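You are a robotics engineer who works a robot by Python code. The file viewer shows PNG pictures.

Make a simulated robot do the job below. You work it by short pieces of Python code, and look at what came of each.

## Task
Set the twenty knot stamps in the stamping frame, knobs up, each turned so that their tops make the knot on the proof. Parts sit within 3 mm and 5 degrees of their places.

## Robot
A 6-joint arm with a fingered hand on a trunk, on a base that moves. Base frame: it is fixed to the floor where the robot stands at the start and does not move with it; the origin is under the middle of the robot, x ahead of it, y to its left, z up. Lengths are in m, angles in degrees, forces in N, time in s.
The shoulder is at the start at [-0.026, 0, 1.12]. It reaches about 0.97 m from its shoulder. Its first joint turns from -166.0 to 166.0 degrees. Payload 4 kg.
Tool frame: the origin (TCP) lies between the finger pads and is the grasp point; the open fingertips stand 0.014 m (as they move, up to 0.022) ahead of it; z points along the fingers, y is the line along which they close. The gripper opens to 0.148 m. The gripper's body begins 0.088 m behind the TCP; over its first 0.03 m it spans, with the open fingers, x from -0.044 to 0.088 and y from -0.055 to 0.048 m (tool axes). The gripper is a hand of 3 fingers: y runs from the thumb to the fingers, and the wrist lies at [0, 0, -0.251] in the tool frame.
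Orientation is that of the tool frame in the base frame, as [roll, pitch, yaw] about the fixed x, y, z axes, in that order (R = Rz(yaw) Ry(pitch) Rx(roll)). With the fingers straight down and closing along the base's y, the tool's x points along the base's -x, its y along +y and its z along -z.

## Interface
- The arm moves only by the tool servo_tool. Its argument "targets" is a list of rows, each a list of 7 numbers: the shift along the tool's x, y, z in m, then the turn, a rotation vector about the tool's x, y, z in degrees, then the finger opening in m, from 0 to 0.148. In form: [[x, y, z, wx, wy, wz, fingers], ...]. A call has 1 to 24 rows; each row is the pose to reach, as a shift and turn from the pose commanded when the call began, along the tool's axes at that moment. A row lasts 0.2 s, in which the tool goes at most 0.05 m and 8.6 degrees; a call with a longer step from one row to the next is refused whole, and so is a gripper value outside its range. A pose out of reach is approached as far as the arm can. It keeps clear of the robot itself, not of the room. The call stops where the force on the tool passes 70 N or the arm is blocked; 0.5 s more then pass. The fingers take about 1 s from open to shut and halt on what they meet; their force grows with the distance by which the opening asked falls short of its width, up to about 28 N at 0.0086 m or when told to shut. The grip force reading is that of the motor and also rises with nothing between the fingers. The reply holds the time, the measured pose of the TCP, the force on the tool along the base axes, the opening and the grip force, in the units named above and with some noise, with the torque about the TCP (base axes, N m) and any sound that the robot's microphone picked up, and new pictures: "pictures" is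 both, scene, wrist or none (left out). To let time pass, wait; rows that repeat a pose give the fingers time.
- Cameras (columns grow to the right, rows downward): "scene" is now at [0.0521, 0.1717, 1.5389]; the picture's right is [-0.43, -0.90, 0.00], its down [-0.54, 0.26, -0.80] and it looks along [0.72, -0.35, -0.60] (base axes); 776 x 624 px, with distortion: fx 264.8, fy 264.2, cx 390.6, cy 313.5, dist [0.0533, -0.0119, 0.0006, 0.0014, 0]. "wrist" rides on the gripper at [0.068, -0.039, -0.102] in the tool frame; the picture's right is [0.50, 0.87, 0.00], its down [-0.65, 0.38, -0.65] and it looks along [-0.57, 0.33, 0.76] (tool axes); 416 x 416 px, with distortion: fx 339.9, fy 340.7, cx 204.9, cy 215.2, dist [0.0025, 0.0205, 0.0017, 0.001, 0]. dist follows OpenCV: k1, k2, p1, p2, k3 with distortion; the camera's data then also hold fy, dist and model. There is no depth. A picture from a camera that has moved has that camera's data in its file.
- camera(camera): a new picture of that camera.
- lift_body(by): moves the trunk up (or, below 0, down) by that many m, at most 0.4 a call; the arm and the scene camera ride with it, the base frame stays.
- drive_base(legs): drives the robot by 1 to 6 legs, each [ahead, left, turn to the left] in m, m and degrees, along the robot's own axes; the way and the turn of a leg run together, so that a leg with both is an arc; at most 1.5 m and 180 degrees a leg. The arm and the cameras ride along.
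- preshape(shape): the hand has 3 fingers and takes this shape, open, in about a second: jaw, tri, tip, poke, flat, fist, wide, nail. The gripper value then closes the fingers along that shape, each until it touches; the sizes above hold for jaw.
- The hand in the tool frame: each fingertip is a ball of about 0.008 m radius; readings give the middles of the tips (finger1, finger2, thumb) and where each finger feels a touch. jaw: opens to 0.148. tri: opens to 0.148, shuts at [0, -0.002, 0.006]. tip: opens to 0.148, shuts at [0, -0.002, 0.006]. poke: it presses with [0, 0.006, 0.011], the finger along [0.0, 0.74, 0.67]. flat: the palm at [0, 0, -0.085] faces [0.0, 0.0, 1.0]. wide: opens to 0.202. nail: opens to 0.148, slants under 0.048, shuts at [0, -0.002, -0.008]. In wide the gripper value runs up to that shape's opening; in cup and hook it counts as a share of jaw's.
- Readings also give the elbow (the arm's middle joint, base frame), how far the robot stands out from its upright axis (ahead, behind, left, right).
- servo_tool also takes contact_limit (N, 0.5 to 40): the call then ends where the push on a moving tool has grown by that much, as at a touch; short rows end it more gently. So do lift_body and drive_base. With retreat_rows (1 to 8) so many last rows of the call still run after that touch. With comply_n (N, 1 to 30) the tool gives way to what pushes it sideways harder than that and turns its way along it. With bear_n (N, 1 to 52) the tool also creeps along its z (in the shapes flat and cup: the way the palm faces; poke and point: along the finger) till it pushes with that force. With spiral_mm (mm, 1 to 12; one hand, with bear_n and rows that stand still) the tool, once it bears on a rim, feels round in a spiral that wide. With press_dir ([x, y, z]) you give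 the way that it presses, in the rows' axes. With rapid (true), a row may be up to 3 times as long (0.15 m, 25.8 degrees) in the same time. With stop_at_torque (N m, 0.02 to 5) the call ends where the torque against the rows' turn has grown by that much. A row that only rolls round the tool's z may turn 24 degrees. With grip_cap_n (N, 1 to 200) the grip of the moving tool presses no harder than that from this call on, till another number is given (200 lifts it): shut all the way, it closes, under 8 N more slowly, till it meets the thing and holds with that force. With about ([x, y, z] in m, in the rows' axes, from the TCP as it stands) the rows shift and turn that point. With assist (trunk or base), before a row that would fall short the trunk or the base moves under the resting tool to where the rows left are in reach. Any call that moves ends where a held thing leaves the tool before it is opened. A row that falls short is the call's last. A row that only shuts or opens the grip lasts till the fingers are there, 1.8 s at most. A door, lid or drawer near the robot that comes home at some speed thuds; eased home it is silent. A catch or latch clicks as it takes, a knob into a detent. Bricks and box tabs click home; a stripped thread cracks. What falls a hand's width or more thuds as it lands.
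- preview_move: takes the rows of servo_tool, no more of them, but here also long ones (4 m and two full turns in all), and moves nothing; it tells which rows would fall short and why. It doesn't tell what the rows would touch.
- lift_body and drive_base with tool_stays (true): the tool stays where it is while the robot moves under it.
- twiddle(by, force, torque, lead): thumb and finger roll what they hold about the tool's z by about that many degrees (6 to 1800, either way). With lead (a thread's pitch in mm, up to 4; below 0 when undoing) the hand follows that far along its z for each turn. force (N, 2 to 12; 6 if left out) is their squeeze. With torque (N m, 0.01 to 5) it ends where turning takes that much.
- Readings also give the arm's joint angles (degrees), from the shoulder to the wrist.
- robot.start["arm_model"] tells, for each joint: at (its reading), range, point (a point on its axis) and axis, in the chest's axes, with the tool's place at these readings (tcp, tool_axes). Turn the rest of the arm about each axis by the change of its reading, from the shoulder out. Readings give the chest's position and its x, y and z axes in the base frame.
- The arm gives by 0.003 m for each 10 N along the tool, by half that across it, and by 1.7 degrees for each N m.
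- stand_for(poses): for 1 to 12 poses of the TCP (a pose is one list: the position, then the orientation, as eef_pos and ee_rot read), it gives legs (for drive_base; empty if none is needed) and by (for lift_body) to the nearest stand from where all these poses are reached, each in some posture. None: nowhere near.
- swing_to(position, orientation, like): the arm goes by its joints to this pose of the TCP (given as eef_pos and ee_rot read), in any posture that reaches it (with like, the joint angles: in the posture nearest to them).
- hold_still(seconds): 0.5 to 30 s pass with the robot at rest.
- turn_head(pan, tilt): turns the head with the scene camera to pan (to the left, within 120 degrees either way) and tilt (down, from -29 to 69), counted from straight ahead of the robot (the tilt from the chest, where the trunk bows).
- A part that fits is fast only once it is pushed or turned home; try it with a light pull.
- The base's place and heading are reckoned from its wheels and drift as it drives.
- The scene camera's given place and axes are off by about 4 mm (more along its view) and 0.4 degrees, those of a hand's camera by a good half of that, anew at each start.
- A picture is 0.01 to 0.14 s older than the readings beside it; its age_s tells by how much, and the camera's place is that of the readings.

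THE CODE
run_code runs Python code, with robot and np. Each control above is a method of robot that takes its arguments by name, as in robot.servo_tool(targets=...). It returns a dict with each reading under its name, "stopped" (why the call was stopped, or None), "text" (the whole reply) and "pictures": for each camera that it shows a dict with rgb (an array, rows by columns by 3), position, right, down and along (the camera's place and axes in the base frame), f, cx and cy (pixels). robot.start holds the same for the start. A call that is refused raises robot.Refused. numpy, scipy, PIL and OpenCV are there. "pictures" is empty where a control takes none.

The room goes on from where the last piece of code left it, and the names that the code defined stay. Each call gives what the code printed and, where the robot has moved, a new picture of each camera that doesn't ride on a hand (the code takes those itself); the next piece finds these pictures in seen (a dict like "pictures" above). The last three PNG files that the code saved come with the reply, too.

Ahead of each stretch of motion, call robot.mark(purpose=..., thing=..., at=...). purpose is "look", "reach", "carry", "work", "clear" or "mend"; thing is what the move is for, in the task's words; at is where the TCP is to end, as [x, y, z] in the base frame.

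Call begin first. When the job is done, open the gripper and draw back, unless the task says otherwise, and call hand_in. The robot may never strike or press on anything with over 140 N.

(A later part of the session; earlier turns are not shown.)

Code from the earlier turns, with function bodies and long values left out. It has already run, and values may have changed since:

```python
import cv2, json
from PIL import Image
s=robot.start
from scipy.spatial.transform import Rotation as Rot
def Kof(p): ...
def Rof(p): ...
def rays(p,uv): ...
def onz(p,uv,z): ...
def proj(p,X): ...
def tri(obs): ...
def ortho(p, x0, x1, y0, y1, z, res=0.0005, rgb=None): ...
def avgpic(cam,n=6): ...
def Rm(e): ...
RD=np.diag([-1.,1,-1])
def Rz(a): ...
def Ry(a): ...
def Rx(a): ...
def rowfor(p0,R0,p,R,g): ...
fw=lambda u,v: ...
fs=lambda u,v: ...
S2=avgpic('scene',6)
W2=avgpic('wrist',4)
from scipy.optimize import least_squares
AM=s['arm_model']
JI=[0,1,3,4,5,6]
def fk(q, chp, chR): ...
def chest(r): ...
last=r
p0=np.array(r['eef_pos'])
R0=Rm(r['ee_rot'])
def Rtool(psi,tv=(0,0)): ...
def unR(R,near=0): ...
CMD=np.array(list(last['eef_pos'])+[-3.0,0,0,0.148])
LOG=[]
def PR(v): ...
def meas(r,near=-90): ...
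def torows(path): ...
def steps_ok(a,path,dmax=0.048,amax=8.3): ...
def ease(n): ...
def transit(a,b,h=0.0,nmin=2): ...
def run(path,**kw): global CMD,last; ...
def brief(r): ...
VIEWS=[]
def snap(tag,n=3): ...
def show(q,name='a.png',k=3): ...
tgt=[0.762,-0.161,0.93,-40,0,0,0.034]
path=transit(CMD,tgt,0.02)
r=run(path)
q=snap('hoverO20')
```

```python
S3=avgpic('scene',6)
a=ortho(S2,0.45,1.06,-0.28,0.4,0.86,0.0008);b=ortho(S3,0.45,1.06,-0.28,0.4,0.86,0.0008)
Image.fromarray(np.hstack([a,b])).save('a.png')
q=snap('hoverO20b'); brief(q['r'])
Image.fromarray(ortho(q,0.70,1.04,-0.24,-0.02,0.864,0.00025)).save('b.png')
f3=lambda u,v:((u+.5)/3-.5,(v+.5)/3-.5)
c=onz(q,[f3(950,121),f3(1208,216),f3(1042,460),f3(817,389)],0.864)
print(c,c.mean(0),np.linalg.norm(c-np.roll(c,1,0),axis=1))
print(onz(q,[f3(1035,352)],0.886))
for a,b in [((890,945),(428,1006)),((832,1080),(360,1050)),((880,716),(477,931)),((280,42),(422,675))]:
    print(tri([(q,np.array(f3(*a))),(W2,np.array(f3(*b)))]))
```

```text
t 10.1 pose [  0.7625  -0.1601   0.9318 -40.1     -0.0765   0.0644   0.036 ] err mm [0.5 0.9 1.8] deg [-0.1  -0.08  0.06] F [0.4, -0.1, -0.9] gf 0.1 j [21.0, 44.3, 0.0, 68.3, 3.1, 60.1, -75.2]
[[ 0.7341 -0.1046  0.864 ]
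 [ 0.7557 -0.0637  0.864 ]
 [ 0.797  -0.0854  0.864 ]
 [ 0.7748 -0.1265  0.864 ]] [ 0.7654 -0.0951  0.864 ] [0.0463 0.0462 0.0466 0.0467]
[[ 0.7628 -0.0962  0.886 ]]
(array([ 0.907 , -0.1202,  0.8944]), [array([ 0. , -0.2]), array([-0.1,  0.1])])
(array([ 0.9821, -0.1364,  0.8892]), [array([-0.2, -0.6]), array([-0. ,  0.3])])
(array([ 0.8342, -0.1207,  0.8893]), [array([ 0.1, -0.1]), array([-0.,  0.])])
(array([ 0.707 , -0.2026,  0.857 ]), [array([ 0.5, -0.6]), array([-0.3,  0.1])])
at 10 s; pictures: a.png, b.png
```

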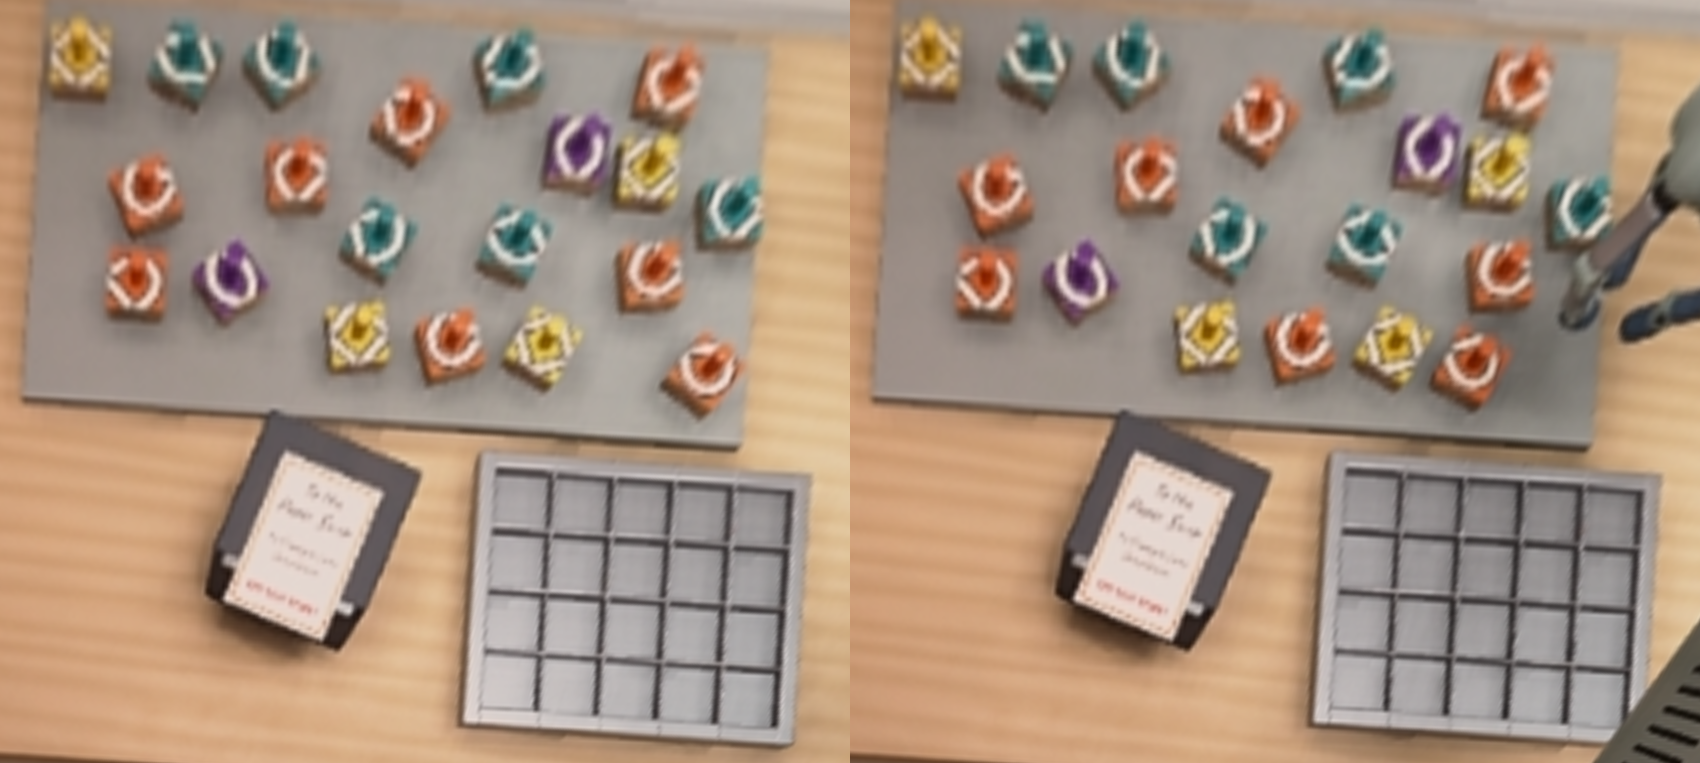

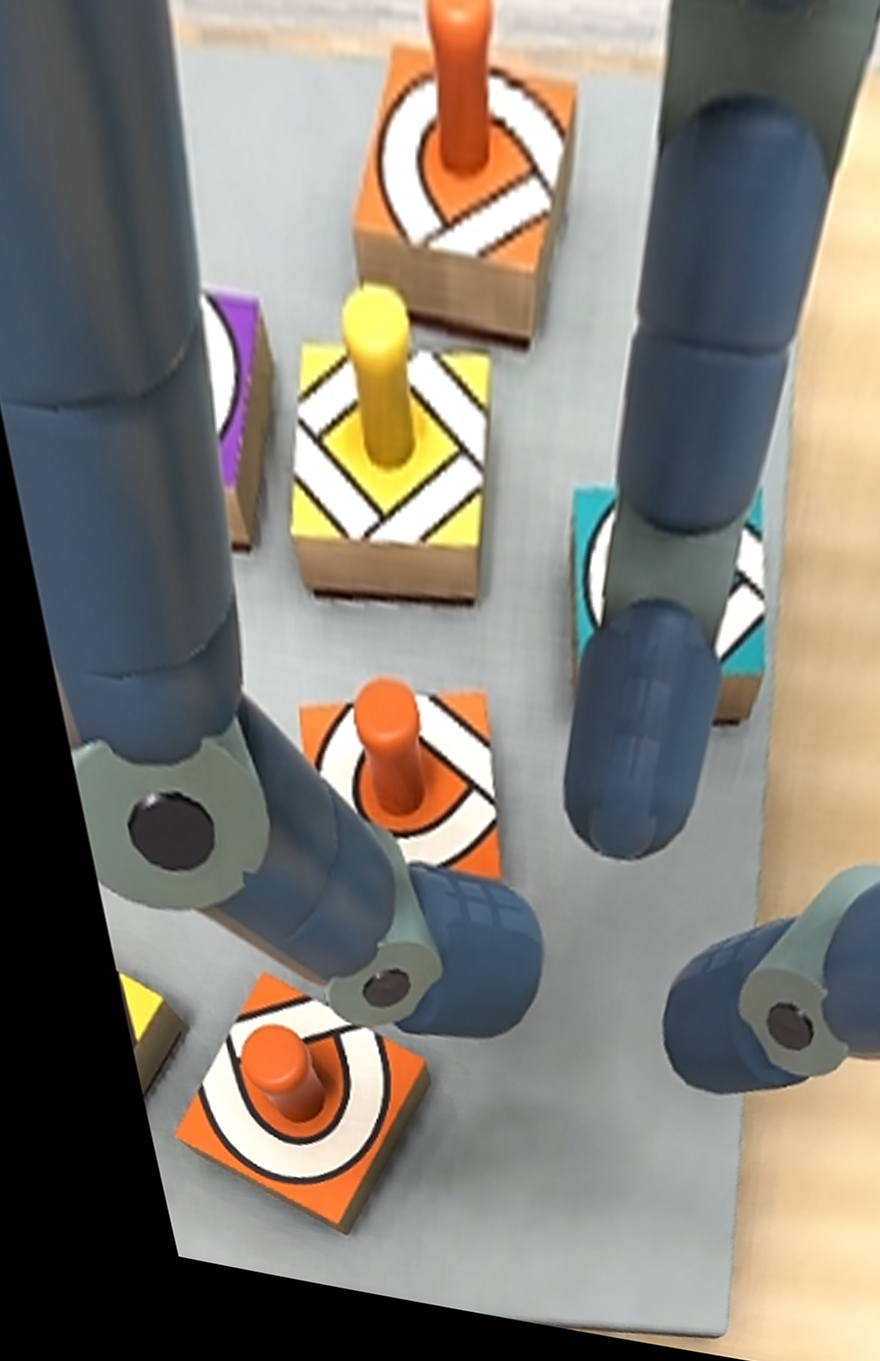

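```python
def recti(q,corners,N=800,m=40):
    n=cv2.undistortPoints(np.array(corners,float).reshape(-1,1,2),Kof(q),np.array(q['dist']),P=Kof(q)).reshape(-1,2)
    und=cv2.undistort(q['rgb'],Kof(q),np.array(q['dist']))
    H=cv2.getPerspectiveTransform(n.astype(np.float32),np.float32([(m,m),(N+m,m),(N+m,N+m),(m,N+m)]))
    return cv2.warpPerspective(und,H,(N+2*m,N+2*m),flags=cv2.INTER_CUBIC)
A=recti(q,[f3(950,121),f3(1208,216),f3(1042,460),f3(817,389)])
B=recti(q,[f3(793,843),f3(975,829),f3(959,935),f3(793,945)])
for I in (A,B):
    for k in range(9):
        cv2.line(I,(40+100*k,40),(40+100*k,840),(0,0,255),1);cv2.line(I,(40,40+100*k),(840,40+100*k),(0,0,255),1)
Image.fromarray(np.hstack([A,B])).save('a.png')
```

```text
at 10 s; pictures: a.png
```

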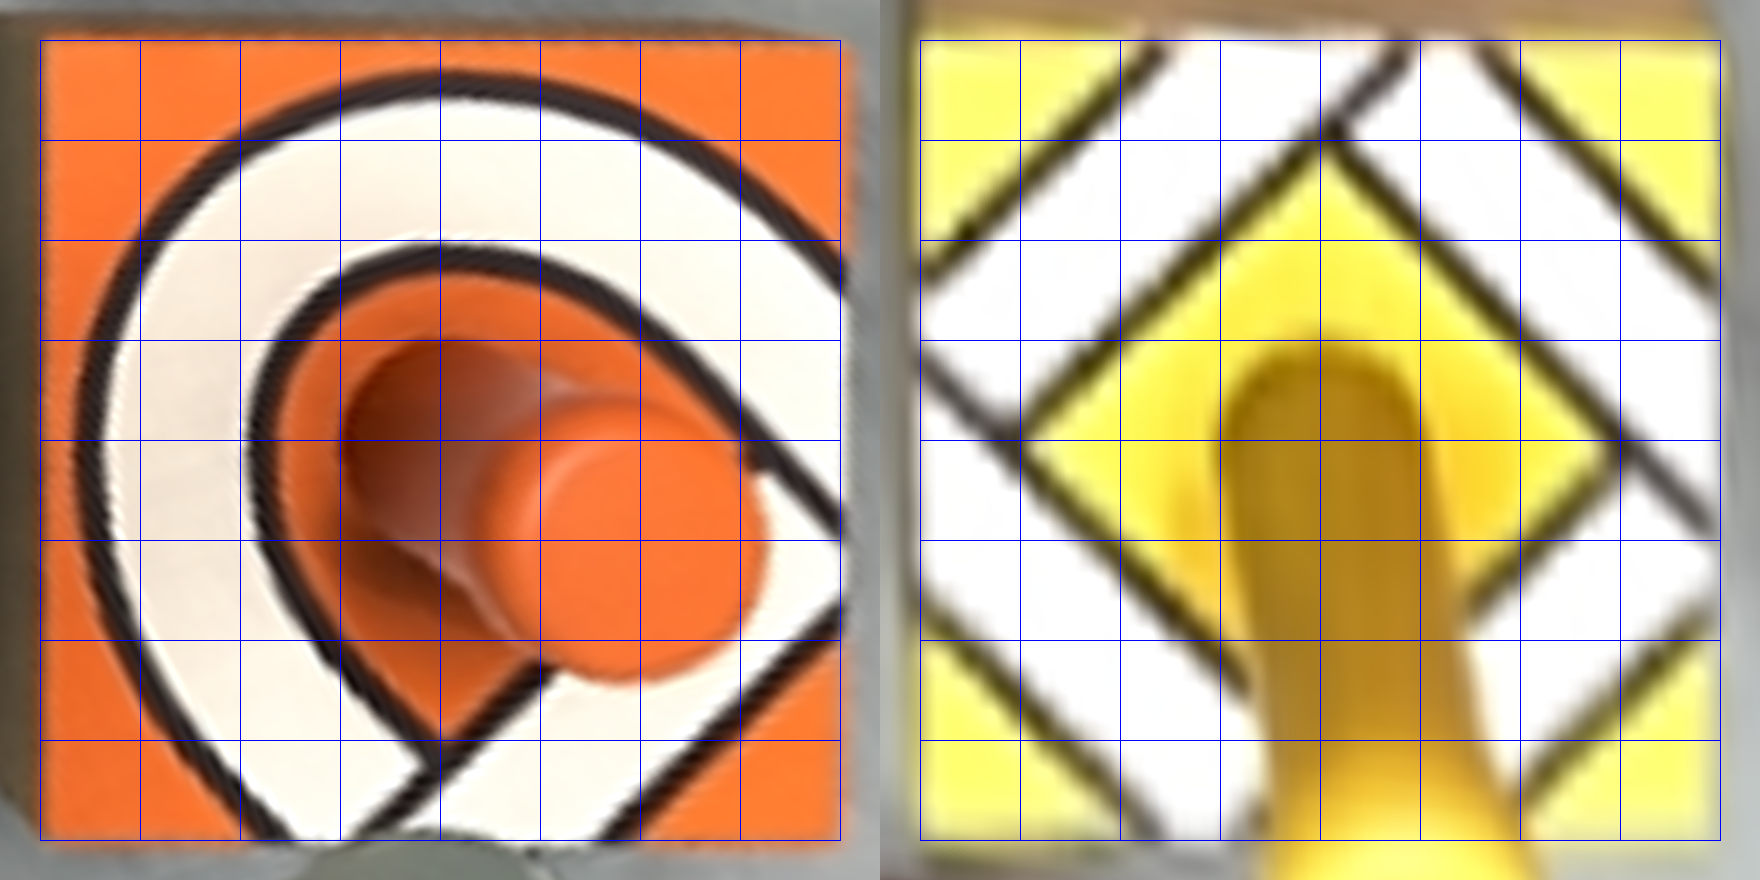

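```python
from scipy.ndimage import map_coordinates, gaussian_filter1d
from scipy.spatial import cKDTree
CAL=np.zeros(6)   # hand camera correction: rotvec deg, shift m (camera axes)
def campose(q,cal=None):
    R=q.get('_R'); 
    if R is None: R=q['_R']=Rof(q)
    if q['rgb'].shape[1]!=416: return np.array(q['position']),R
    cal=CAL if cal is None else cal
    return np.array(q['position'])+R@cal[3:6],R@Rot.from_rotvec(np.radians(cal[:3])).as_matrix()
def pj(q,X,cal=None):
    o,R=campose(q,cal); X=np.asarray(X,float); sh=X.shape[:-1]
    c=(X.reshape(-1,3)-o)@R
    zz=np.maximum(c[:,2],1e-3); x=c[:,0]/zz; y=c[:,1]/zz
    k1,k2,p1,p2,k3=q['dist']; r2=x*x+y*y; f=1+k1*r2+k2*r2*r2
    return np.c_[q['f']*(x*f+2*p1*x*y+p2*(r2+2*x*x))+q['cx'],q['fy']*(y*f+p1*(r2+2*y*y)+2*p2*x*y)+q['cy']].reshape(*sh,2)
def samp(q,uv):
    if '_f' not in q: q['_f']=q['rgb'].astype(np.float32)
    u=uv.astype(np.float32); sh=u.shape[:-1]; u=u.reshape(-1,sh[-1],2) if len(sh)>1 else u.reshape(1,-1,2)
    return cv2.remap(q['_f'],u[...,0],u[...,1],cv2.INTER_CUBIC,borderMode=cv2.BORDER_CONSTANT,borderValue=(np.nan,)*3).reshape(*sh,3)
def bez(P,n=40):
    t=np.linspace(0,1,n)[:,None];P=np.array(P,float)
    return (1-t)**3*P[0]+3*t*(1-t)**2*P[1]+3*t*t*(1-t)*P[2]+t**3*P[3]
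GEO=dict(E=1.10,h=0.67,a=0.35,b=0.35,c=0.37,w=0.215,hT=0.67,aT=0.35,bT=0.35)
def rot2(P,k):
    P=np.array(P,float)
    for i in range(k%4): P=np.c_[-P[:,1],P[:,0]]
    return P
def strands(kind,G=None):
    G=G or GEO;E=G['E']
    st=np.linspace([E,0],[0,E],40)
    def half(h,a,b): return bez([(E,0),(E-a,a),(b,h),(0,h)])
    hT=half(G['hT'],G['aT'],G['bT']); arc=np.vstack([hT,(hT*[-1,1])[::-1][1:]])  # +x to -x over +y
    if kind=='Y': return [rot2(st,k) for k in range(4)]
    if kind=='P': return [arc,rot2(arc,2)]
    if kind=='T': return [st,rot2(st,3),rot2(arc,1)]
    h=G['h'];c=G['c'];hf=half(h,G['a'],G['b'])
    A=rot2(hf,1); B=bez([(-h,0),(-h,-c),(-c,-h),(0,-h)]); C=(hf*[1,-1])[::-1]
    return [st,np.vstack([A,B[1:],C[1:]])]
def resamp(P,ds):
    L=np.r_[0,np.cumsum(np.linalg.norm(np.diff(P,axis=0),axis=1))];t=np.linspace(0,L[-1],int(L[-1]/ds)+1)
    return np.c_[np.interp(t,L,P[:,0]),np.interp(t,L,P[:,1])]
def build(kind):
    S=[resamp(x,0.01) for x in strands(kind)];w=GEO['w'];pts=[];nrm=[]
    for i,x in enumerate(S):
        t=np.gradient(x,axis=0);t/=np.linalg.norm(t,axis=1)[:,None];n=np.c_[-t[:,1],t[:,0]]
        oth=cKDTree(np.vstack([y for j,y in enumerate(S) if j!=i]))
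        for sg in (1,-1):
            P=resamp(x+sg*w*n,0.05); k=cKDTree(x).query(P)[1]; N=-sg*n[k]
            ok=(np.abs(P).max(1)<0.9)&(oth.query(P)[0]>w+0.12)
            pts.append(P[ok]);nrm.append(N[ok])
    allS=cKDTree(np.vstack(S))
    e=np.arange(-0.9,0.91,0.05);EP=[];EN=[]
    for k in range(4):
        P=rot2(np.c_[np.ones_like(e),e],k);N=rot2(np.c_[np.ones_like(e),0*e],k)
        ok=allS.query(P-0.06*N)[0]>w+0.10;EP.append(P[ok]);EN.append(N[ok])
    return dict(P=np.vstack(pts),N=np.vstack(nrm),EP=np.vstack(EP),EN=np.vstack(EN),tree=allS)
MOD={k:build(k) for k in 'OTYP'}
def hue(kind,c):
    R,G,B=c[...,0],c[...,1],c[...,2]
    if kind=='O': return np.minimum(R-G,(R-B)*0.7)
    if kind=='Y': return np.minimum(G-B,R-B)
    if kind=='T': return np.minimum(G-R,(B-R)*1.2)
    return np.minimum(B-G,(R-G)*1.6)
CH={'O':0,'Y':0,'T':1,'P':2}; HT={'O':55,'Y':70,'T':45,'P':35}
DIM=dict(L=0.0225,ztop=0.867,kh=0.022,eb=0.0)
def sR(sp): return Rot.from_rotvec(np.radians([sp[4],sp[5],0])).as_matrix()@Rz(sp[3])
def s3(sp,P,L=None,z=0):
    P=np.asarray(P);L=L or DIM['L']
    return np.concatenate([P*L,np.zeros(P.shape[:-1]+(1,))+z],-1)@sR(sp).T+np.array(sp[:3])
def knobfree(q,sp,X,rad=0.0078):
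    o,_=campose(q);R=sR(sp);a=(X-sp[:3])@R;b=(o-np.array(sp[:3]))@R
    ok=np.ones(len(X),bool)
    for z in np.linspace(0,DIM['kh'],8):
        t=(z-a[:,2])/(b[2]-a[:,2]);ok&=np.linalg.norm(a[:,:2]+(b[:2]-a[:,:2])*t[:,None],axis=1)>rad
    return ok
def smeas(q,kind,sp,rng=0.14):
    M=MOD[kind];out=[]
    ds=0.01;pad=0.12;t=np.arange(-rng-pad,rng+pad+1e-6,ds);k=int(pad/ds)
    P,N=M['P'],M['N'];ok0=knobfree(q,sp,s3(sp,P))
    C=samp(q,pj(q,s3(sp,P[:,None]+N[:,None]*t[None,:,None])))
    V=gaussian_filter1d(C[...,CH[kind]],2,axis=1);Hh=hue(kind,C);Wt=C.min(-1)
    for i in np.where(ok0&np.isfinite(V).all(1))[0]:
        j=k+np.argmin(V[i,k:-k])
        if j<=k or j>=len(t)-k-1: continue
        if V[i,j]>0.8*min(V[i,j-k],V[i,j+k]) or Hh[i,j-k]<HT[kind]*0.6 or Wt[i,j+k]<140 or Hh[i,j+k]>HT[kind]*0.7: continue
        a,b,c=V[i,j-1:j+2];tt=t[j]+ds*0.5*(a-c)/(a-2*b+c+1e-9)
        out.append((P[i],N[i],tt,0))
    P,N=M['EP'],M['EN'];ok0=knobfree(q,sp,s3(sp,P))
    C=samp(q,pj(q,s3(sp,P[:,None]+N[:,None]*t[None,:,None])));Hh=hue(kind,C)
    D=-gaussian_filter1d(Hh,2.5,axis=1,order=1);DV=np.abs(gaussian_filter1d(C[...,CH[kind]],2,axis=1,order=1))
    for i in np.where(ok0&np.isfinite(Hh).all(1))[0]:
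        j=k+np.argmax(D[i,k:-k])
        if j<=k or j>=len(t)-k-1: continue
        if Hh[i,j-6]<HT[kind] or Hh[i,j+8]>0.55*Hh[i,j-6]: continue
        a,b,c=D[i,j-1:j+2];tt=t[j]+ds*0.5*(a-c)/(a-2*b+c-1e-9)
        out.append((P[i],N[i],tt,1))
    if not out: return None
    P=np.array([o[0] for o in out]);N=np.array([o[1] for o in out]);tt=np.array([o[2] for o in out]);ty=np.array([o[3] for o in out])
    X=P+N*tt[:,None];uv=pj(q,s3(sp,X));Tn=np.c_[-N[:,1],N[:,0]]
    tg=pj(q,s3(sp,X+0.01*Tn))-uv;n=np.c_[-tg[:,1],tg[:,0]];n/=np.linalg.norm(n,axis=1)[:,None]
    n*=np.sign(((pj(q,s3(sp,X+0.01*N))-uv)*n).sum(1))[:,None]
    return dict(P=P,uv=uv,n=n,ty=ty,X=X,N=N)
def sres(q,m,sp,cal=None,L=None):
    return (((m['uv']-pj(q,s3(sp,m['P'],L),cal))*m['n']).sum(1)-DIM['eb']*m['ty'])*np.where(m['ty'],0.7,1)
def sfit(q,kind,sp,free=(0,1,3),rngs=(0.18,0.12,0.08,0.06),prior=None):
    sp=np.array(sp,float);free=list(free);sc=np.array([1e-3,1e-3,1e-3,1,1,1])[free];sp0=sp.copy()
    for rng in rngs:
        m=smeas(q,kind,sp,rng)
        if m is None or len(m['P'])<12: return sp,None
        def f(x):
            v=sp.copy();v[free]+=x*sc;r=sres(q,m,v)
            return r if prior is None else np.r_[r,((v-sp0)/prior)[free]]
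        o=least_squares(f,np.zeros(len(free)),loss='soft_l1' if rng>0.1 else 'cauchy',f_scale=0.4);sp[free]+=o.x*sc
    r=sres(q,m,sp);m['r']=r;m['rms']=np.sqrt(np.mean(np.minimum(r*r,1)));m['in']=int((np.abs(r)<0.7).sum())
    return sp,m
def drawfit(q,items,name='a.png',k=3,box=None):
    I=cv2.resize(q['rgb'],None,fx=k,fy=k,interpolation=cv2.INTER_CUBIC)
    T=lambda p:tuple(int(round(x)) for x in np.clip((p+.5)*k-.5,-9999,9999))
    for kind,sp,m in items:
        for p in pj(q,s3(sp,np.vstack([MOD[kind]['P'],MOD[kind]['EP']]))): cv2.circle(I,T(p),1,(0,0,255),-1)
        a=np.linspace(0,6.28,24)
        for p in pj(q,s3(sp,np.c_[np.cos(a),np.sin(a)]*0.007/DIM['L'],z=DIM['kh'])): cv2.circle(I,T(p),1,(255,0,255),-1)
        if m is not None:
            for p in m['uv']: cv2.circle(I,T(p),1,(0,255,0),-1)
    if box is not None: I=I[box[1]*k:box[3]*k,box[0]*k:box[2]*k]
    if name: Image.fromarray(I).save(name)
    return I
def tmpl(kind,ang,res,n):
    g=(np.arange(n)-(n-1)/2)*res;X,Y=np.meshgrid(g,g,indexing='ij')
    P=np.c_[X.ravel(),Y.ravel()]@Rz(ang)[:2,:2]/DIM['L'];d=MOD[kind]['tree'].query(P)[0];ins=np.abs(P).max(1)<1
    return (ins&(d<0.19)).reshape(n,n).astype(np.float32),(ins&(d>0.24)).reshape(n,n).astype(np.float32)
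TC={}
SYM={'O':360,'T':360,'P':180,'Y':90}
def coarse(q,kind,xy,rad=0.012,blur=1.0,z=None):
    res=0.001;n=67;z=z or DIM['ztop'];m=int(rad/res);g=(np.arange(n+2*m)-(n+2*m-1)/2)*res
    X,Y=np.meshgrid(g+xy[0],g+xy[1],indexing='ij');C=np.nan_to_num(samp(q,pj(q,np.stack([X,Y,X*0+z],-1))))
    Wm=np.clip((C.min(-1)-120)/90,0,1).astype(np.float32);Hm=np.clip(hue(kind,C)/(HT[kind]*1.3),0,1).astype(np.float32)
    best=[]
    for a in range(0,SYM[kind],3):
        if (kind,a,blur) not in TC:
            tw,tc=tmpl(kind,a,res,n);tw=cv2.GaussianBlur(tw,(0,0),blur);tc=cv2.GaussianBlur(tc,(0,0),blur)
            TC[kind,a,blur]=(tw-tc*0.6,tc-tw*0.5-0.35*np.clip(1-tw-tc,0,1))
        tw,tc=TC[kind,a,blur]
        sc=cv2.matchTemplate(Wm,tw,cv2.TM_CCORR)+cv2.matchTemplate(Hm,tc.astype(np.float32),cv2.TM_CCORR)
        i,j=np.unravel_index(sc.argmax(),sc.shape);best.append((sc.max(),a,xy[0]+(i-m)*res,xy[1]+(j-m)*res))
    b=max(best);oth=[x[0] for x in best if abs((x[1]-b[1]+SYM[kind]/2)%SYM[kind]-SYM[kind]/2)>30]
    return np.array([b[2],b[3],z,(b[1]+180)%360-180,0,0]),b[0],max(oth)
q=VIEWS[-1];items=[]
for kind,xy in [('O',(0.765,-0.095)),('O',(0.84,-0.12)),('Y',(0.92,-0.117)),('O',(0.99,-0.135))]:
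    sp,a,b=coarse(q,kind,xy);sp2,m=sfit(q,kind,sp);items.append((kind,sp2,m))
    print(kind,sp,round(a),round(b),sp2,m and (m['rms'],m['in'],len(m['r']),m['r'][m['ty']==1].mean()))
drawfit(q,items,k=4,box=(220,20,416,380))
```

```text
O [  0.764  -0.096   0.867 -27.      0.      0.   ] 1313 1113 [  0.7637  -0.0959   0.867  -28.379    0.       0.    ] (np.float64(0.6788539893649407), 108, 201, np.float64(0.4150040042349741))
O [  0.84   -0.121   0.867 -84.      0.      0.   ] 912 893 [  0.8391  -0.121    0.867  -85.2246   0.       0.    ] (np.float64(0.5100423011733145), 78, 97, np.float64(0.33316082301947886))
Y [ 0.924 -0.118  0.867 87.     0.     0.   ] 1194 786 [ 0.9245 -0.1179  0.867  86.1828  0.      0.    ] (np.float64(0.3905060347827032), 146, 152, np.float64(0.48358018976847666))
O [  0.996  -0.136   0.867 165.      0.      0.   ] 1117 999 [  0.995   -0.1353   0.867  167.0236   0.       0.    ] (np.float64(0.24568984530003993), 123, 123, np.float64(0.05259291767486421))
at 10 s; pictures: a.png
```

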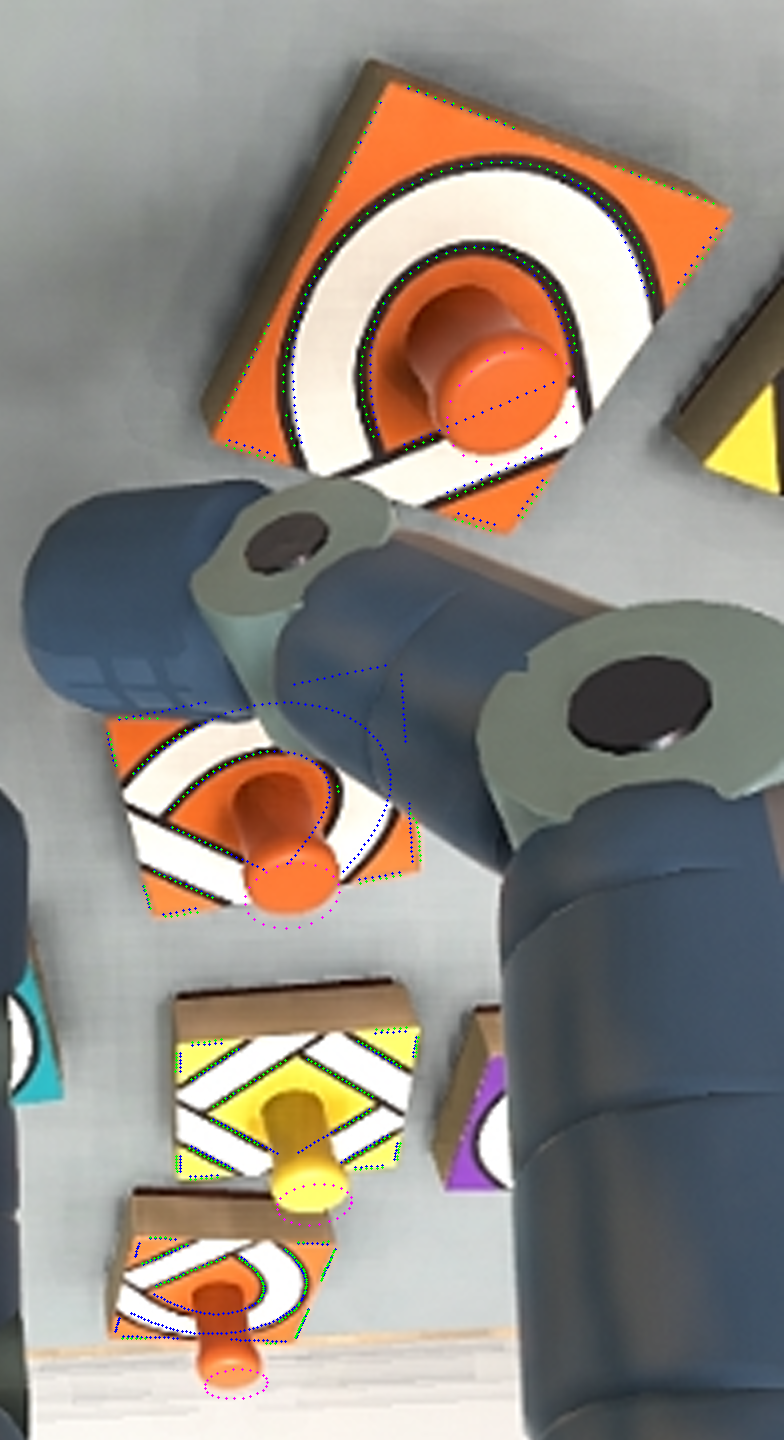

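```python
DIM['kh']=0.020
sp=items[0][1].copy()
for it in range(3):
    m=smeas(q,'O',sp,0.1)
    keys=['E','h','a','b','c','w']
    o_,_R=campose(q)
    def back(uv,v):
        d=rays(q,uv);R=sR(v);n=R[:,2];t=((v[:3]-o_)@n)/(d@n);return ((o_+d*t[:,None]-v[:3])@R)[:,:2]/DIM['L']
    def f(x):
        G=dict(GEO);G.update(zip(keys,x[:6]));v=sp.copy();v[:4]+=x[6:10]*[1e-3,1e-3,1e-3,1]
        X=back(m['uv'],v);tr=cKDTree(np.vstack([resamp(a,0.004) for a in strands('O',G)]))
        r=np.where(m['ty']==0,tr.query(X)[0]-G['w'],np.abs(X).max(1)-1)
        return np.r_[r*50,(x[2:4]-0.35)*3]
    o=least_squares(f,np.r_[[GEO[k] for k in keys],np.zeros(4)],loss='soft_l1',f_scale=0.3,diff_step=None,x_scale=[.01]*6+[1]*4)
    GEO.update(zip(keys,o.x[:6]));sp[:4]+=o.x[6:10]*[1e-3,1e-3,1e-3,1];GEO.update(hT=GEO['h'],aT=GEO['a'],bT=GEO['b'])
    MOD={k:build(k) for k in 'OTYP'}
    print({k:round(v,3) for k,v in GEO.items()},sp,np.sqrt(np.mean(o.fun**2)))
sp6,m=sfit(q,'O',sp,free=range(6));print(sp6,m['rms'],m['in'])
# frame model: centre x,y, top z, yaw, pitch, wall, depth, edge bias
FR=np.array([0.588,-0.109,0.858,-4.2,0.049,0.002,0.006,0.0])
def f3d(F,D):
    # D columns: row, col, nx, ny (wall's side of the cell), s along, level
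    r,c,nx,ny,ss,lv=D.T;p=F[4];hw=(p-F[5])/2
    x=(1.5-r)*p+nx*hw-ny*ss*hw;y=(2-c)*p+ny*hw+nx*ss*hw
    return np.c_[x,y,-lv*F[6]]@Rz(F[3]).T+F[:3]
def cellxy(r,c,F=None):
    F=FR if F is None else F
    return (Rz(F[3])@np.array([(1.5-r)*F[4],(2-c)*F[4],0])+F[:3])[:2]
FILLED={}
ALLD=np.array([(r,c,nx,ny,ss,lv) for r in range(4) for c in range(5) for nx,ny in [(1,0),(-1,0),(0,1),(0,-1)] for ss in np.linspace(-0.7,0.7,8) for lv in (0,1)],float)
def boxhit(o,X,sp,hx,z0,z1):
    R=sR(sp);a=(X-sp[:3])@R;d=(o-X)@R;lo=np.array([-hx,-hx,z0]);hi=np.array([hx,hx,z1])
    with np.errstate(all='ignore'): t1=(lo-a)/d;t2=(hi-a)/d
    tn=np.minimum(t1,t2).max(1);tf=np.maximum(t1,t2).min(1);return (tn<tf)&(tf>0)&(tn<1)
def fmeas(q,F,rng=3.0,occ=()):
    D=ALLD[[ (int(d[0]),int(d[1])) not in q.get('filled',{}) for d in ALLD]];o,R=campose(q);X=f3d(F,D)
    D2=D.copy();D2[:,5]=1-D[:,5];D3=D.copy();D3[:,4]+=0.02
    uv=pj(q,X);tg=pj(q,f3d(F,D3))-uv;n=np.c_[-tg[:,1],tg[:,0]];n/=np.linalg.norm(n,axis=1)[:,None]+1e-12
    wd=((pj(q,f3d(F,D2))-uv)*n).sum(1);n*=np.sign(wd)[:,None];wd=np.abs(wd)   # n points into the dark wall
    nw=-np.c_[D[:,2:4],0*D[:,0]]@Rz(F[3]).T
    ok=(((o-X)*nw).sum(1)>0)&(wd>2.5)&(uv>6).all(1)&(uv<409).all(1)&(((X-o)@R[:,2])>0.03)
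    for sp in list(occ)+list(q.get('filled',{}).values()):
        ok&=~boxhit(o,X,sp,DIM['L']+0.002,-0.018,0.002)&~boxhit(o,X,sp,0.009,0,0.023)
    D,uv,n,wd=D[ok],uv[ok],n[ok],wd[ok]
    if len(D)==0: return None
    ds=0.25;t=np.arange(-rng-2,rng+2.01,ds);k=8
    C=samp(q,uv[:,None]+n[:,None]*t[None,:,None]);V=C.mean(-1);G=-gaussian_filter1d(V,2,axis=1,order=1);out=[]
    for i in np.where(np.isfinite(V).all(1))[0]:
        j=k+np.argmax(G[i,k:-k])
        if j<=k or j>=len(t)-k-1: continue
        br,dk=C[i,j-6],C[i,j+6]
        if br.mean()-dk.mean()<35 or br.mean()<110 or np.ptp(br)>35 or np.ptp(dk)>22: continue
        a,b,c=G[i,j-1:j+2];out.append((i,t[j]+ds*0.5*(a-c)/(a-2*b+c-1e-9)))
    if not out: return None
    i=np.array([x[0] for x in out]);tt=np.array([x[1] for x in out])
    return dict(D=D[i],uv=uv[i]+n[i]*tt[:,None],n=n[i])
def fres(q,m,F,cal=None): return ((m['uv']-pj(q,f3d(F,m['D']),cal))*m['n']).sum(1)-F[7]
FS=np.array([1e-3,1e-3,1e-3,1,1e-4,1e-3,1e-3,1])
def ffit(q,F,free=(0,1,3),rngs=(5,3,2,1.5),occ=(),prior=None):
    F=np.array(F,float);F0=F.copy();free=list(free)
    for rng in rngs:
        m=fmeas(q,F,rng,occ)
        if m is None or len(m['D'])<10: return F,None
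        def f(x):
            v=F.copy();v[free]+=x*FS[free];r=fres(q,m,v)
            return r if prior is None else np.r_[r,(v-F0)[free]/prior]
        o=least_squares(f,np.zeros(len(free)),loss='soft_l1' if rng>2.5 else 'cauchy',f_scale=0.4);F[free]+=o.x*FS[free]
    r=fres(q,m,F);m['r']=r;m['rms']=np.sqrt(np.mean(np.minimum(r*r,1)));m['in']=int((np.abs(r)<0.7).sum())
    return F,m
c=onz(W2,[(np.array(u)+.5)/5-.5+[100,30] for u in [(500,153),(1398,718),(875,1184),(112,850)]],0.858);print(c,c.mean(0))
FR[:2]=c.mean(0)[:2]
FR,m=ffit(W2,FR,free=(0,1,3,4),rngs=(3,3,2));FR,m=ffit(W2,FR,free=(0,1,3,4,6,7),rngs=(2,1.5));print(FR,m['rms'],m['in'],len(m['r']))
for kind,xy in [('O',(0.84,-0.12)),('Y',(0.92,-0.117)),('O',(0.99,-0.135))]:
    a=coarse(W2,kind,xy)[0];b=coarse(q,kind,xy)[0]
    a,ma=sfit(W2,kind,a);b,mb=sfit(q,kind,b)
    def f(x):
        v=b.copy();v[:4]+=x*[1e-3,1e-3,1e-3,1];w=v.copy();w[3]+=round((a[3]-b[3])/90)*90
        return np.r_[sres(W2,ma,w),sres(q,mb,v)]
    o=least_squares(f,np.zeros(4),loss='soft_l1',f_scale=0.4);print(a,b,b[:4]+o.x*[1e-3,1e-3,1e-3,1],np.sqrt(np.mean(o.fun**2)))
```

```text
{'E': np.float64(1.106), 'h': np.float64(0.673), 'a': np.float64(0.442), 'b': np.float64(0.471), 'c': np.float64(0.374), 'w': np.float64(0.213), 'hT': np.float64(0.673), 'aT': np.float64(0.442), 'bT': np.float64(0.471)} [  0.7627  -0.0968   0.8702 -28.4974   0.       0.    ] 0.10009585788140052
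{'E': np.float64(1.105), 'h': np.float64(0.672), 'a': np.float64(0.441), 'b': np.float64(0.474), 'c': np.float64(0.376), 'w': np.float64(0.213), 'hT': np.float64(0.672), 'aT': np.float64(0.441), 'bT': np.float64(0.474)} [  0.7626  -0.0968   0.8702 -28.5129   0.       0.    ] 0.10340432126626264
{'E': np.float64(1.105), 'h': np.float64(0.672), 'a': np.float64(0.44), 'b': np.float64(0.475), 'c': np.float64(0.376), 'w': np.float64(0.213), 'hT': np.float64(0.672), 'aT': np.float64(0.44), 'bT': np.float64(0.475)} [  0.7626  -0.0968   0.8702 -28.5104   0.       0.    ] 0.10441906215514492
[  0.7626  -0.0968   0.8703 -28.5532  -0.2117  -0.0448] 0.07815056563807608 205
[[ 0.4823 -0.225   0.858 ]
 [ 0.4992  0.0204  0.858 ]
 [ 0.6941  0.0067  0.858 ]
 [ 0.6758 -0.2378  0.858 ]] [ 0.5878 -0.1089  0.858 ]
[ 0.588  -0.1095  0.858  -3.9828  0.0492  0.002   0.0065 -0.3203] 0.11728387622290372 542 542
[  0.8448  -0.117    0.867  -84.6138   0.       0.    ] [  0.8394  -0.1206   0.867  -84.8012   0.       0.    ] [  0.8329  -0.1212   0.8744 -85.7732] 0.6064600293952368
[ 0.9285 -0.1146  0.867  86.2824  0.      0.    ] [ 0.9246 -0.1179  0.867  86.2416  0.      0.    ] [ 0.9189 -0.1186  0.8711 86.3925] 0.4473104913757403
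[  0.9977  -0.1323   0.867  169.2287   0.       0.    ] [  0.9961  -0.1358   0.867  166.9569   0.       0.    ] [  0.9833  -0.1367   0.8739 166.8534] 0.3467211033358758
at 10 s; pictures: none, as the robot has not moved
```

```python
DIM['ztop']=0.870
robot.mark(purpose="reach",thing="orange knot stamp",at=[0.7626,-0.0968,0.884])
r=run(transit(CMD,[0.7626,-0.0968,0.916,-40,0,0,0.034],0.003,3)); brief(r)
q=snap('hoverO20c')
sp,m=sfit(q,'O',sp6,free=(0,1,3));sp,m=sfit(q,'O',sp,free=range(6));print(sp,m['rms'],m['in'])
drawfit(q,[('O',sp,m)])
```

```text
t 11.2 pose [  0.7611  -0.0951   0.9167 -40.1001  -0.1409  -0.0121   0.0355] err mm [-1.5  1.7  0.7] deg [-0.1  -0.14 -0.01] F [0.1, 0.3, -0.1] gf 0.1 j [15.3, 41.3, 0.0, 76.5, 2.4, 54.5, -69.4]
[  0.7621  -0.0989   0.87   -28.6535  -0.2178   0.0161] 0.07683630876675743 144
at 11 s; pictures: scene, a.png
```

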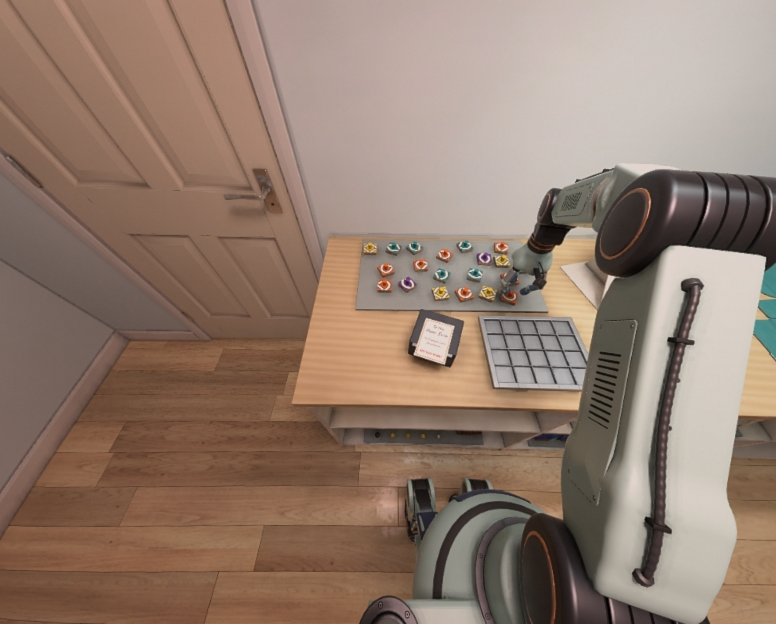

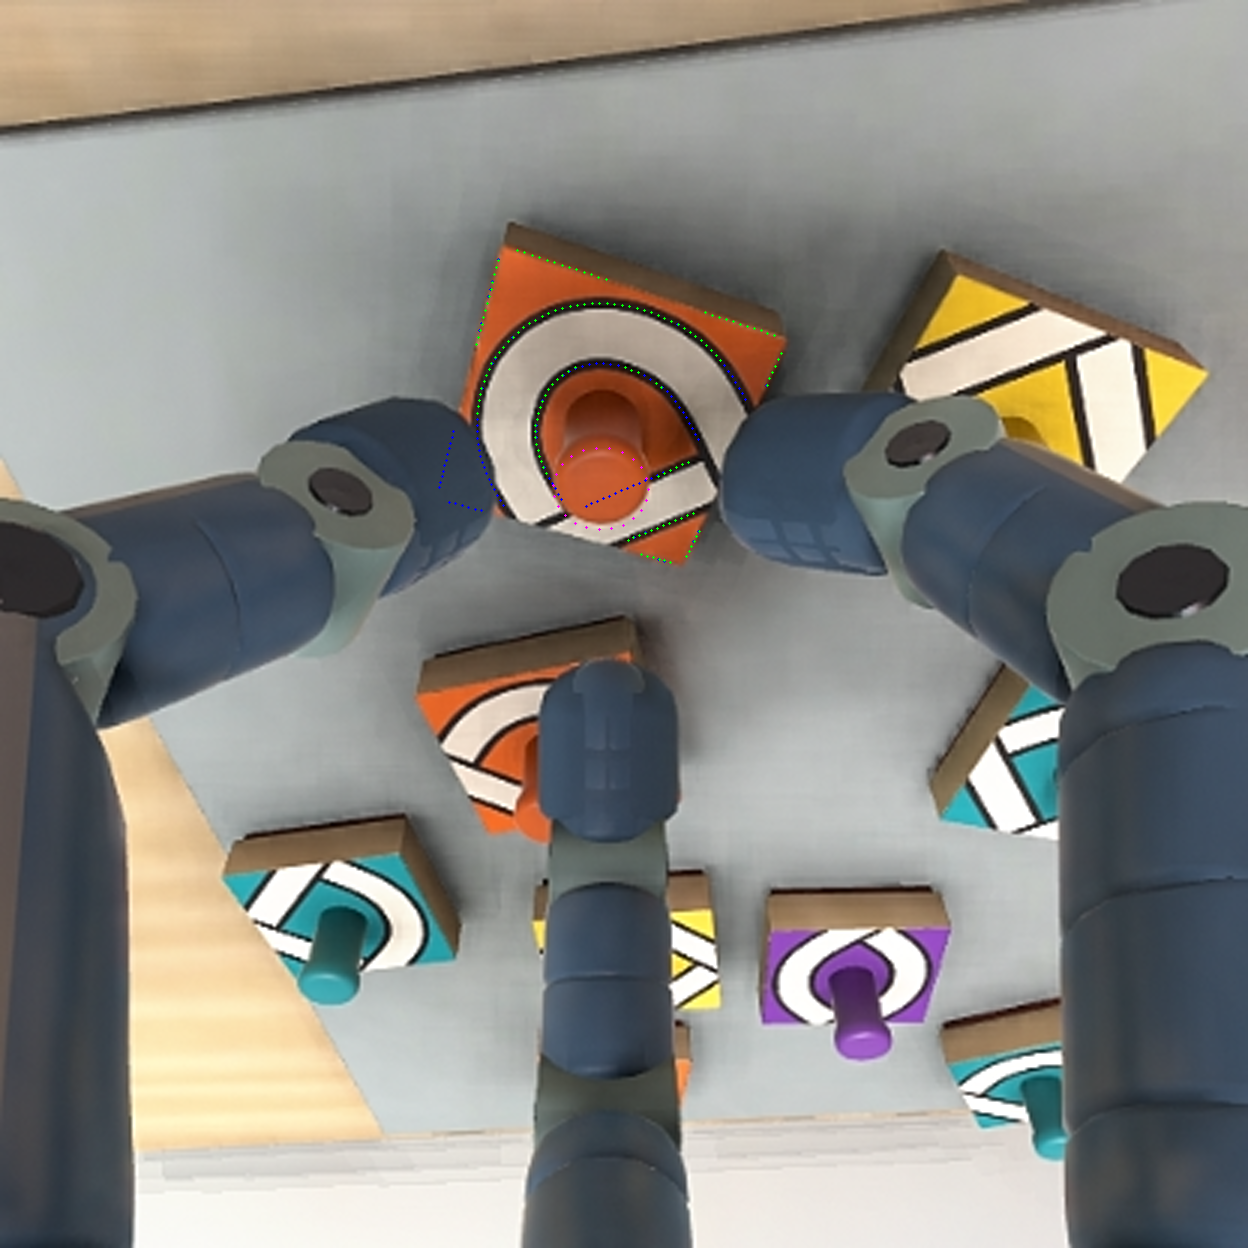

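```python
print(q['r']['fingertips'],q['age_s'],q['r']['t'],q['r']['chest position'])
r=robot.hold_still(seconds=0.5);last=r;brief(r);print(r['fingertips'],r['chest position'])
q2=snap('hoverO20d')
sp,m=sfit(q2,'O',sp,free=range(6));print(sp,m['rms'],m['in'])
for v in VIEWS[-4:]:
    r_=v['r'];R=Rm(r_['ee_rot']);print(v['tag'],R.T@(v['position']-r_['eef_pos']),R.T@v['along'],fk(r_['joint angles'],*chest(r_))[0]-r_['eef_pos'])
Image.fromarray(np.hstack([q['rgb'],q2['rgb']])).resize((1664,832)).save('a.png')
```

```text
[[0.0219, 0.0118, 0.0058], [-0.0227, 0.0117, 0.006], [-0.0005, -0.0255, 0.0052]] 0.031 11.2 [0.1508, 0.095, 1.1237]
t 11.7 pose [  0.7611  -0.0954   0.9169 -40.1     -0.0644  -0.0765   0.0355] err mm [-1.5  1.4  0.9] deg [-0.1  -0.06 -0.08] F [-0.6, -0.8, -0.8] gf 0.0 j [15.3, 41.4, 0.0, 76.4, 2.5, 54.6, -69.5]
[[0.0219, 0.0118, 0.0058], [-0.0227, 0.0117, 0.006], [-0.0005, -0.0255, 0.0052]] [0.1508, 0.095, 1.1236]
[  0.7622  -0.0989   0.87   -28.6143  -0.2591  -0.0868] 0.08673136700097032 152
hoverO20 [ 0.0681 -0.04   -0.1016] [-0.5678  0.3259  0.7559] [ 0.0004 -0.0005 -0.0005]
hoverO20b [ 0.0681 -0.04   -0.1016] [-0.5678  0.3259  0.7559] [ 0.0004 -0.0005 -0.0005]
hoverO20c [ 0.0678 -0.0404 -0.1017] [-0.5664  0.3266  0.7567] [ 0.0006 -0.0006  0.0001]
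hoverO20d [ 0.0676 -0.0402 -0.1019] [-0.5659  0.326   0.7573] [ 0.0008  0.0001 -0.0007]
at 12 s; pictures: scene, a.png
```

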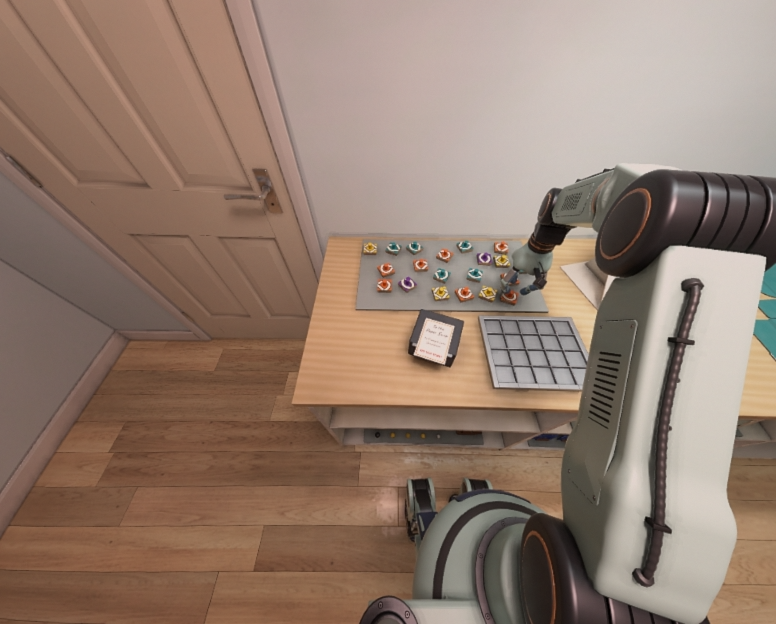

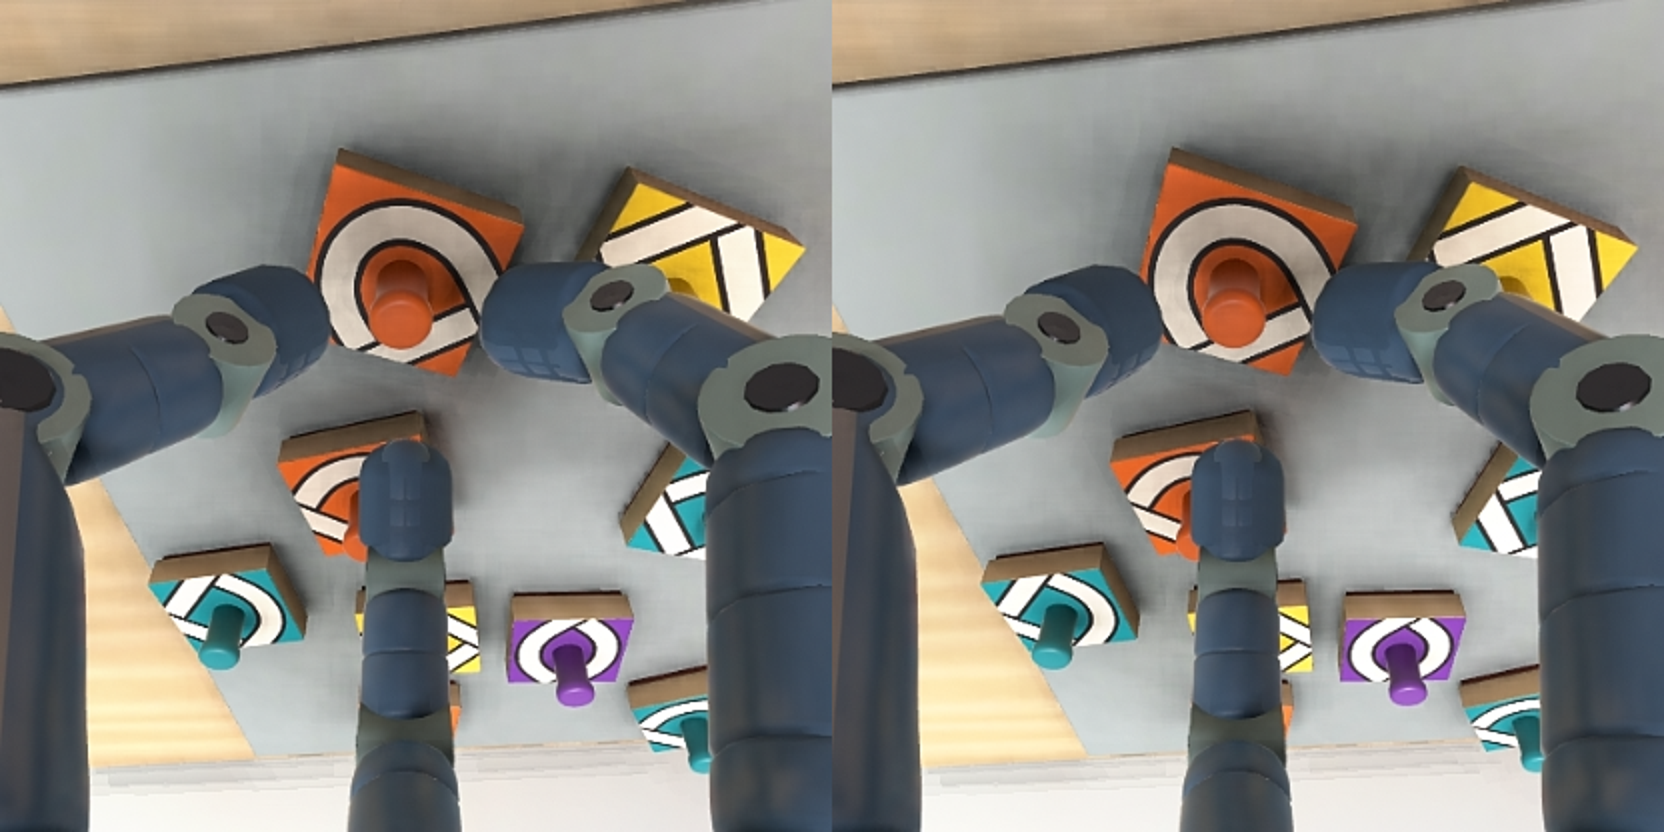

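```python
robot.mark(purpose="reach",thing="orange knot stamp",at=[0.7622,-0.0989,0.886])
b=np.array([0.7622,-0.0989,0.895,-40,0,0,0.026])
path=transit(CMD,b,0,3)+[b-[0,0,0.0012*i,0,0,0,0] for i in range(1,13)]
r=run(path,contact_limit=2.5); brief(r); print(r['text'])
q=snap('touchO20')
sp,m=sfit(q,'O',sp,free=(0,1,2,3));sp,m=sfit(q,'O',sp,free=range(6));print(sp,m['rms'],m['in'])
drawfit(q,[('O',sp,m)])
```

```text
STOP stopped in row 12: the force on the tool changed by as much as was asked; the commanded pose now lies on the row's line, as far along as the tool got | stopped in row 12: the force on the tool changed by as much as was asked; the commanded pose now lies on the row's line, as far along as the tool got
t 14.9 pose [  0.7615  -0.0991   0.8885 -40.1     -0.0644  -0.0765   0.0261] err mm [0. 0. 0.] deg [0. 0. 0.] F [0.0, 0.9, 0.1] gf 0.1 j [15.4, 44.0, 0.0, 76.6, 2.6, 51.8, -69.7]
t: 14.9
eef_pos: [0.7615, -0.0991, 0.8885]
ee_rot: [-180.0, 0.1, 139.9]
contact_force: [0.0, 0.9, 0.1]
ft_torque: [0.03, 0.01, -0.01]
grip_width: 0.0261
gripper_force: 0.1
shape: jaw
fingertips: [[0.0184, 0.0108, 0.0054], [-0.0187, 0.0109, 0.006], [0.0007, -0.0214, 0.0055]]
joint angles: [15.4, 44.0, 0.0, 76.6, 2.6, 51.8, -69.7]
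elbow: [0.4825, 0.0004, 1.3196]
joints allow a turn about the tool's z of: [240.0, -100.0]
trunk travel left (down, up): [-0.27, 0.047]
robot x, y, heading: [0.2105, 0.0897, -2.9]
stands out: [0.628, 0.282, 0.335, 0.26]
chest position: [0.1507, 0.095, 1.1236]
chest axes: [[0.9892, -0.0516, -0.1375], [0.052, 0.9986, 0.0], [0.1373, -0.0071, 0.9905]]
head pan, tilt: [0.0, 55.0]
stops so far: 1
stopped in row 12: the force on the tool changed by as much as was asked; the commanded pose now lies on the row's line, as far along as the tool got
[  0.7626  -0.0987   0.8713 -28.7124  -0.0675  -0.2477] 0.07746067534550789 54
at 15 s; pictures: scene, a.png
```

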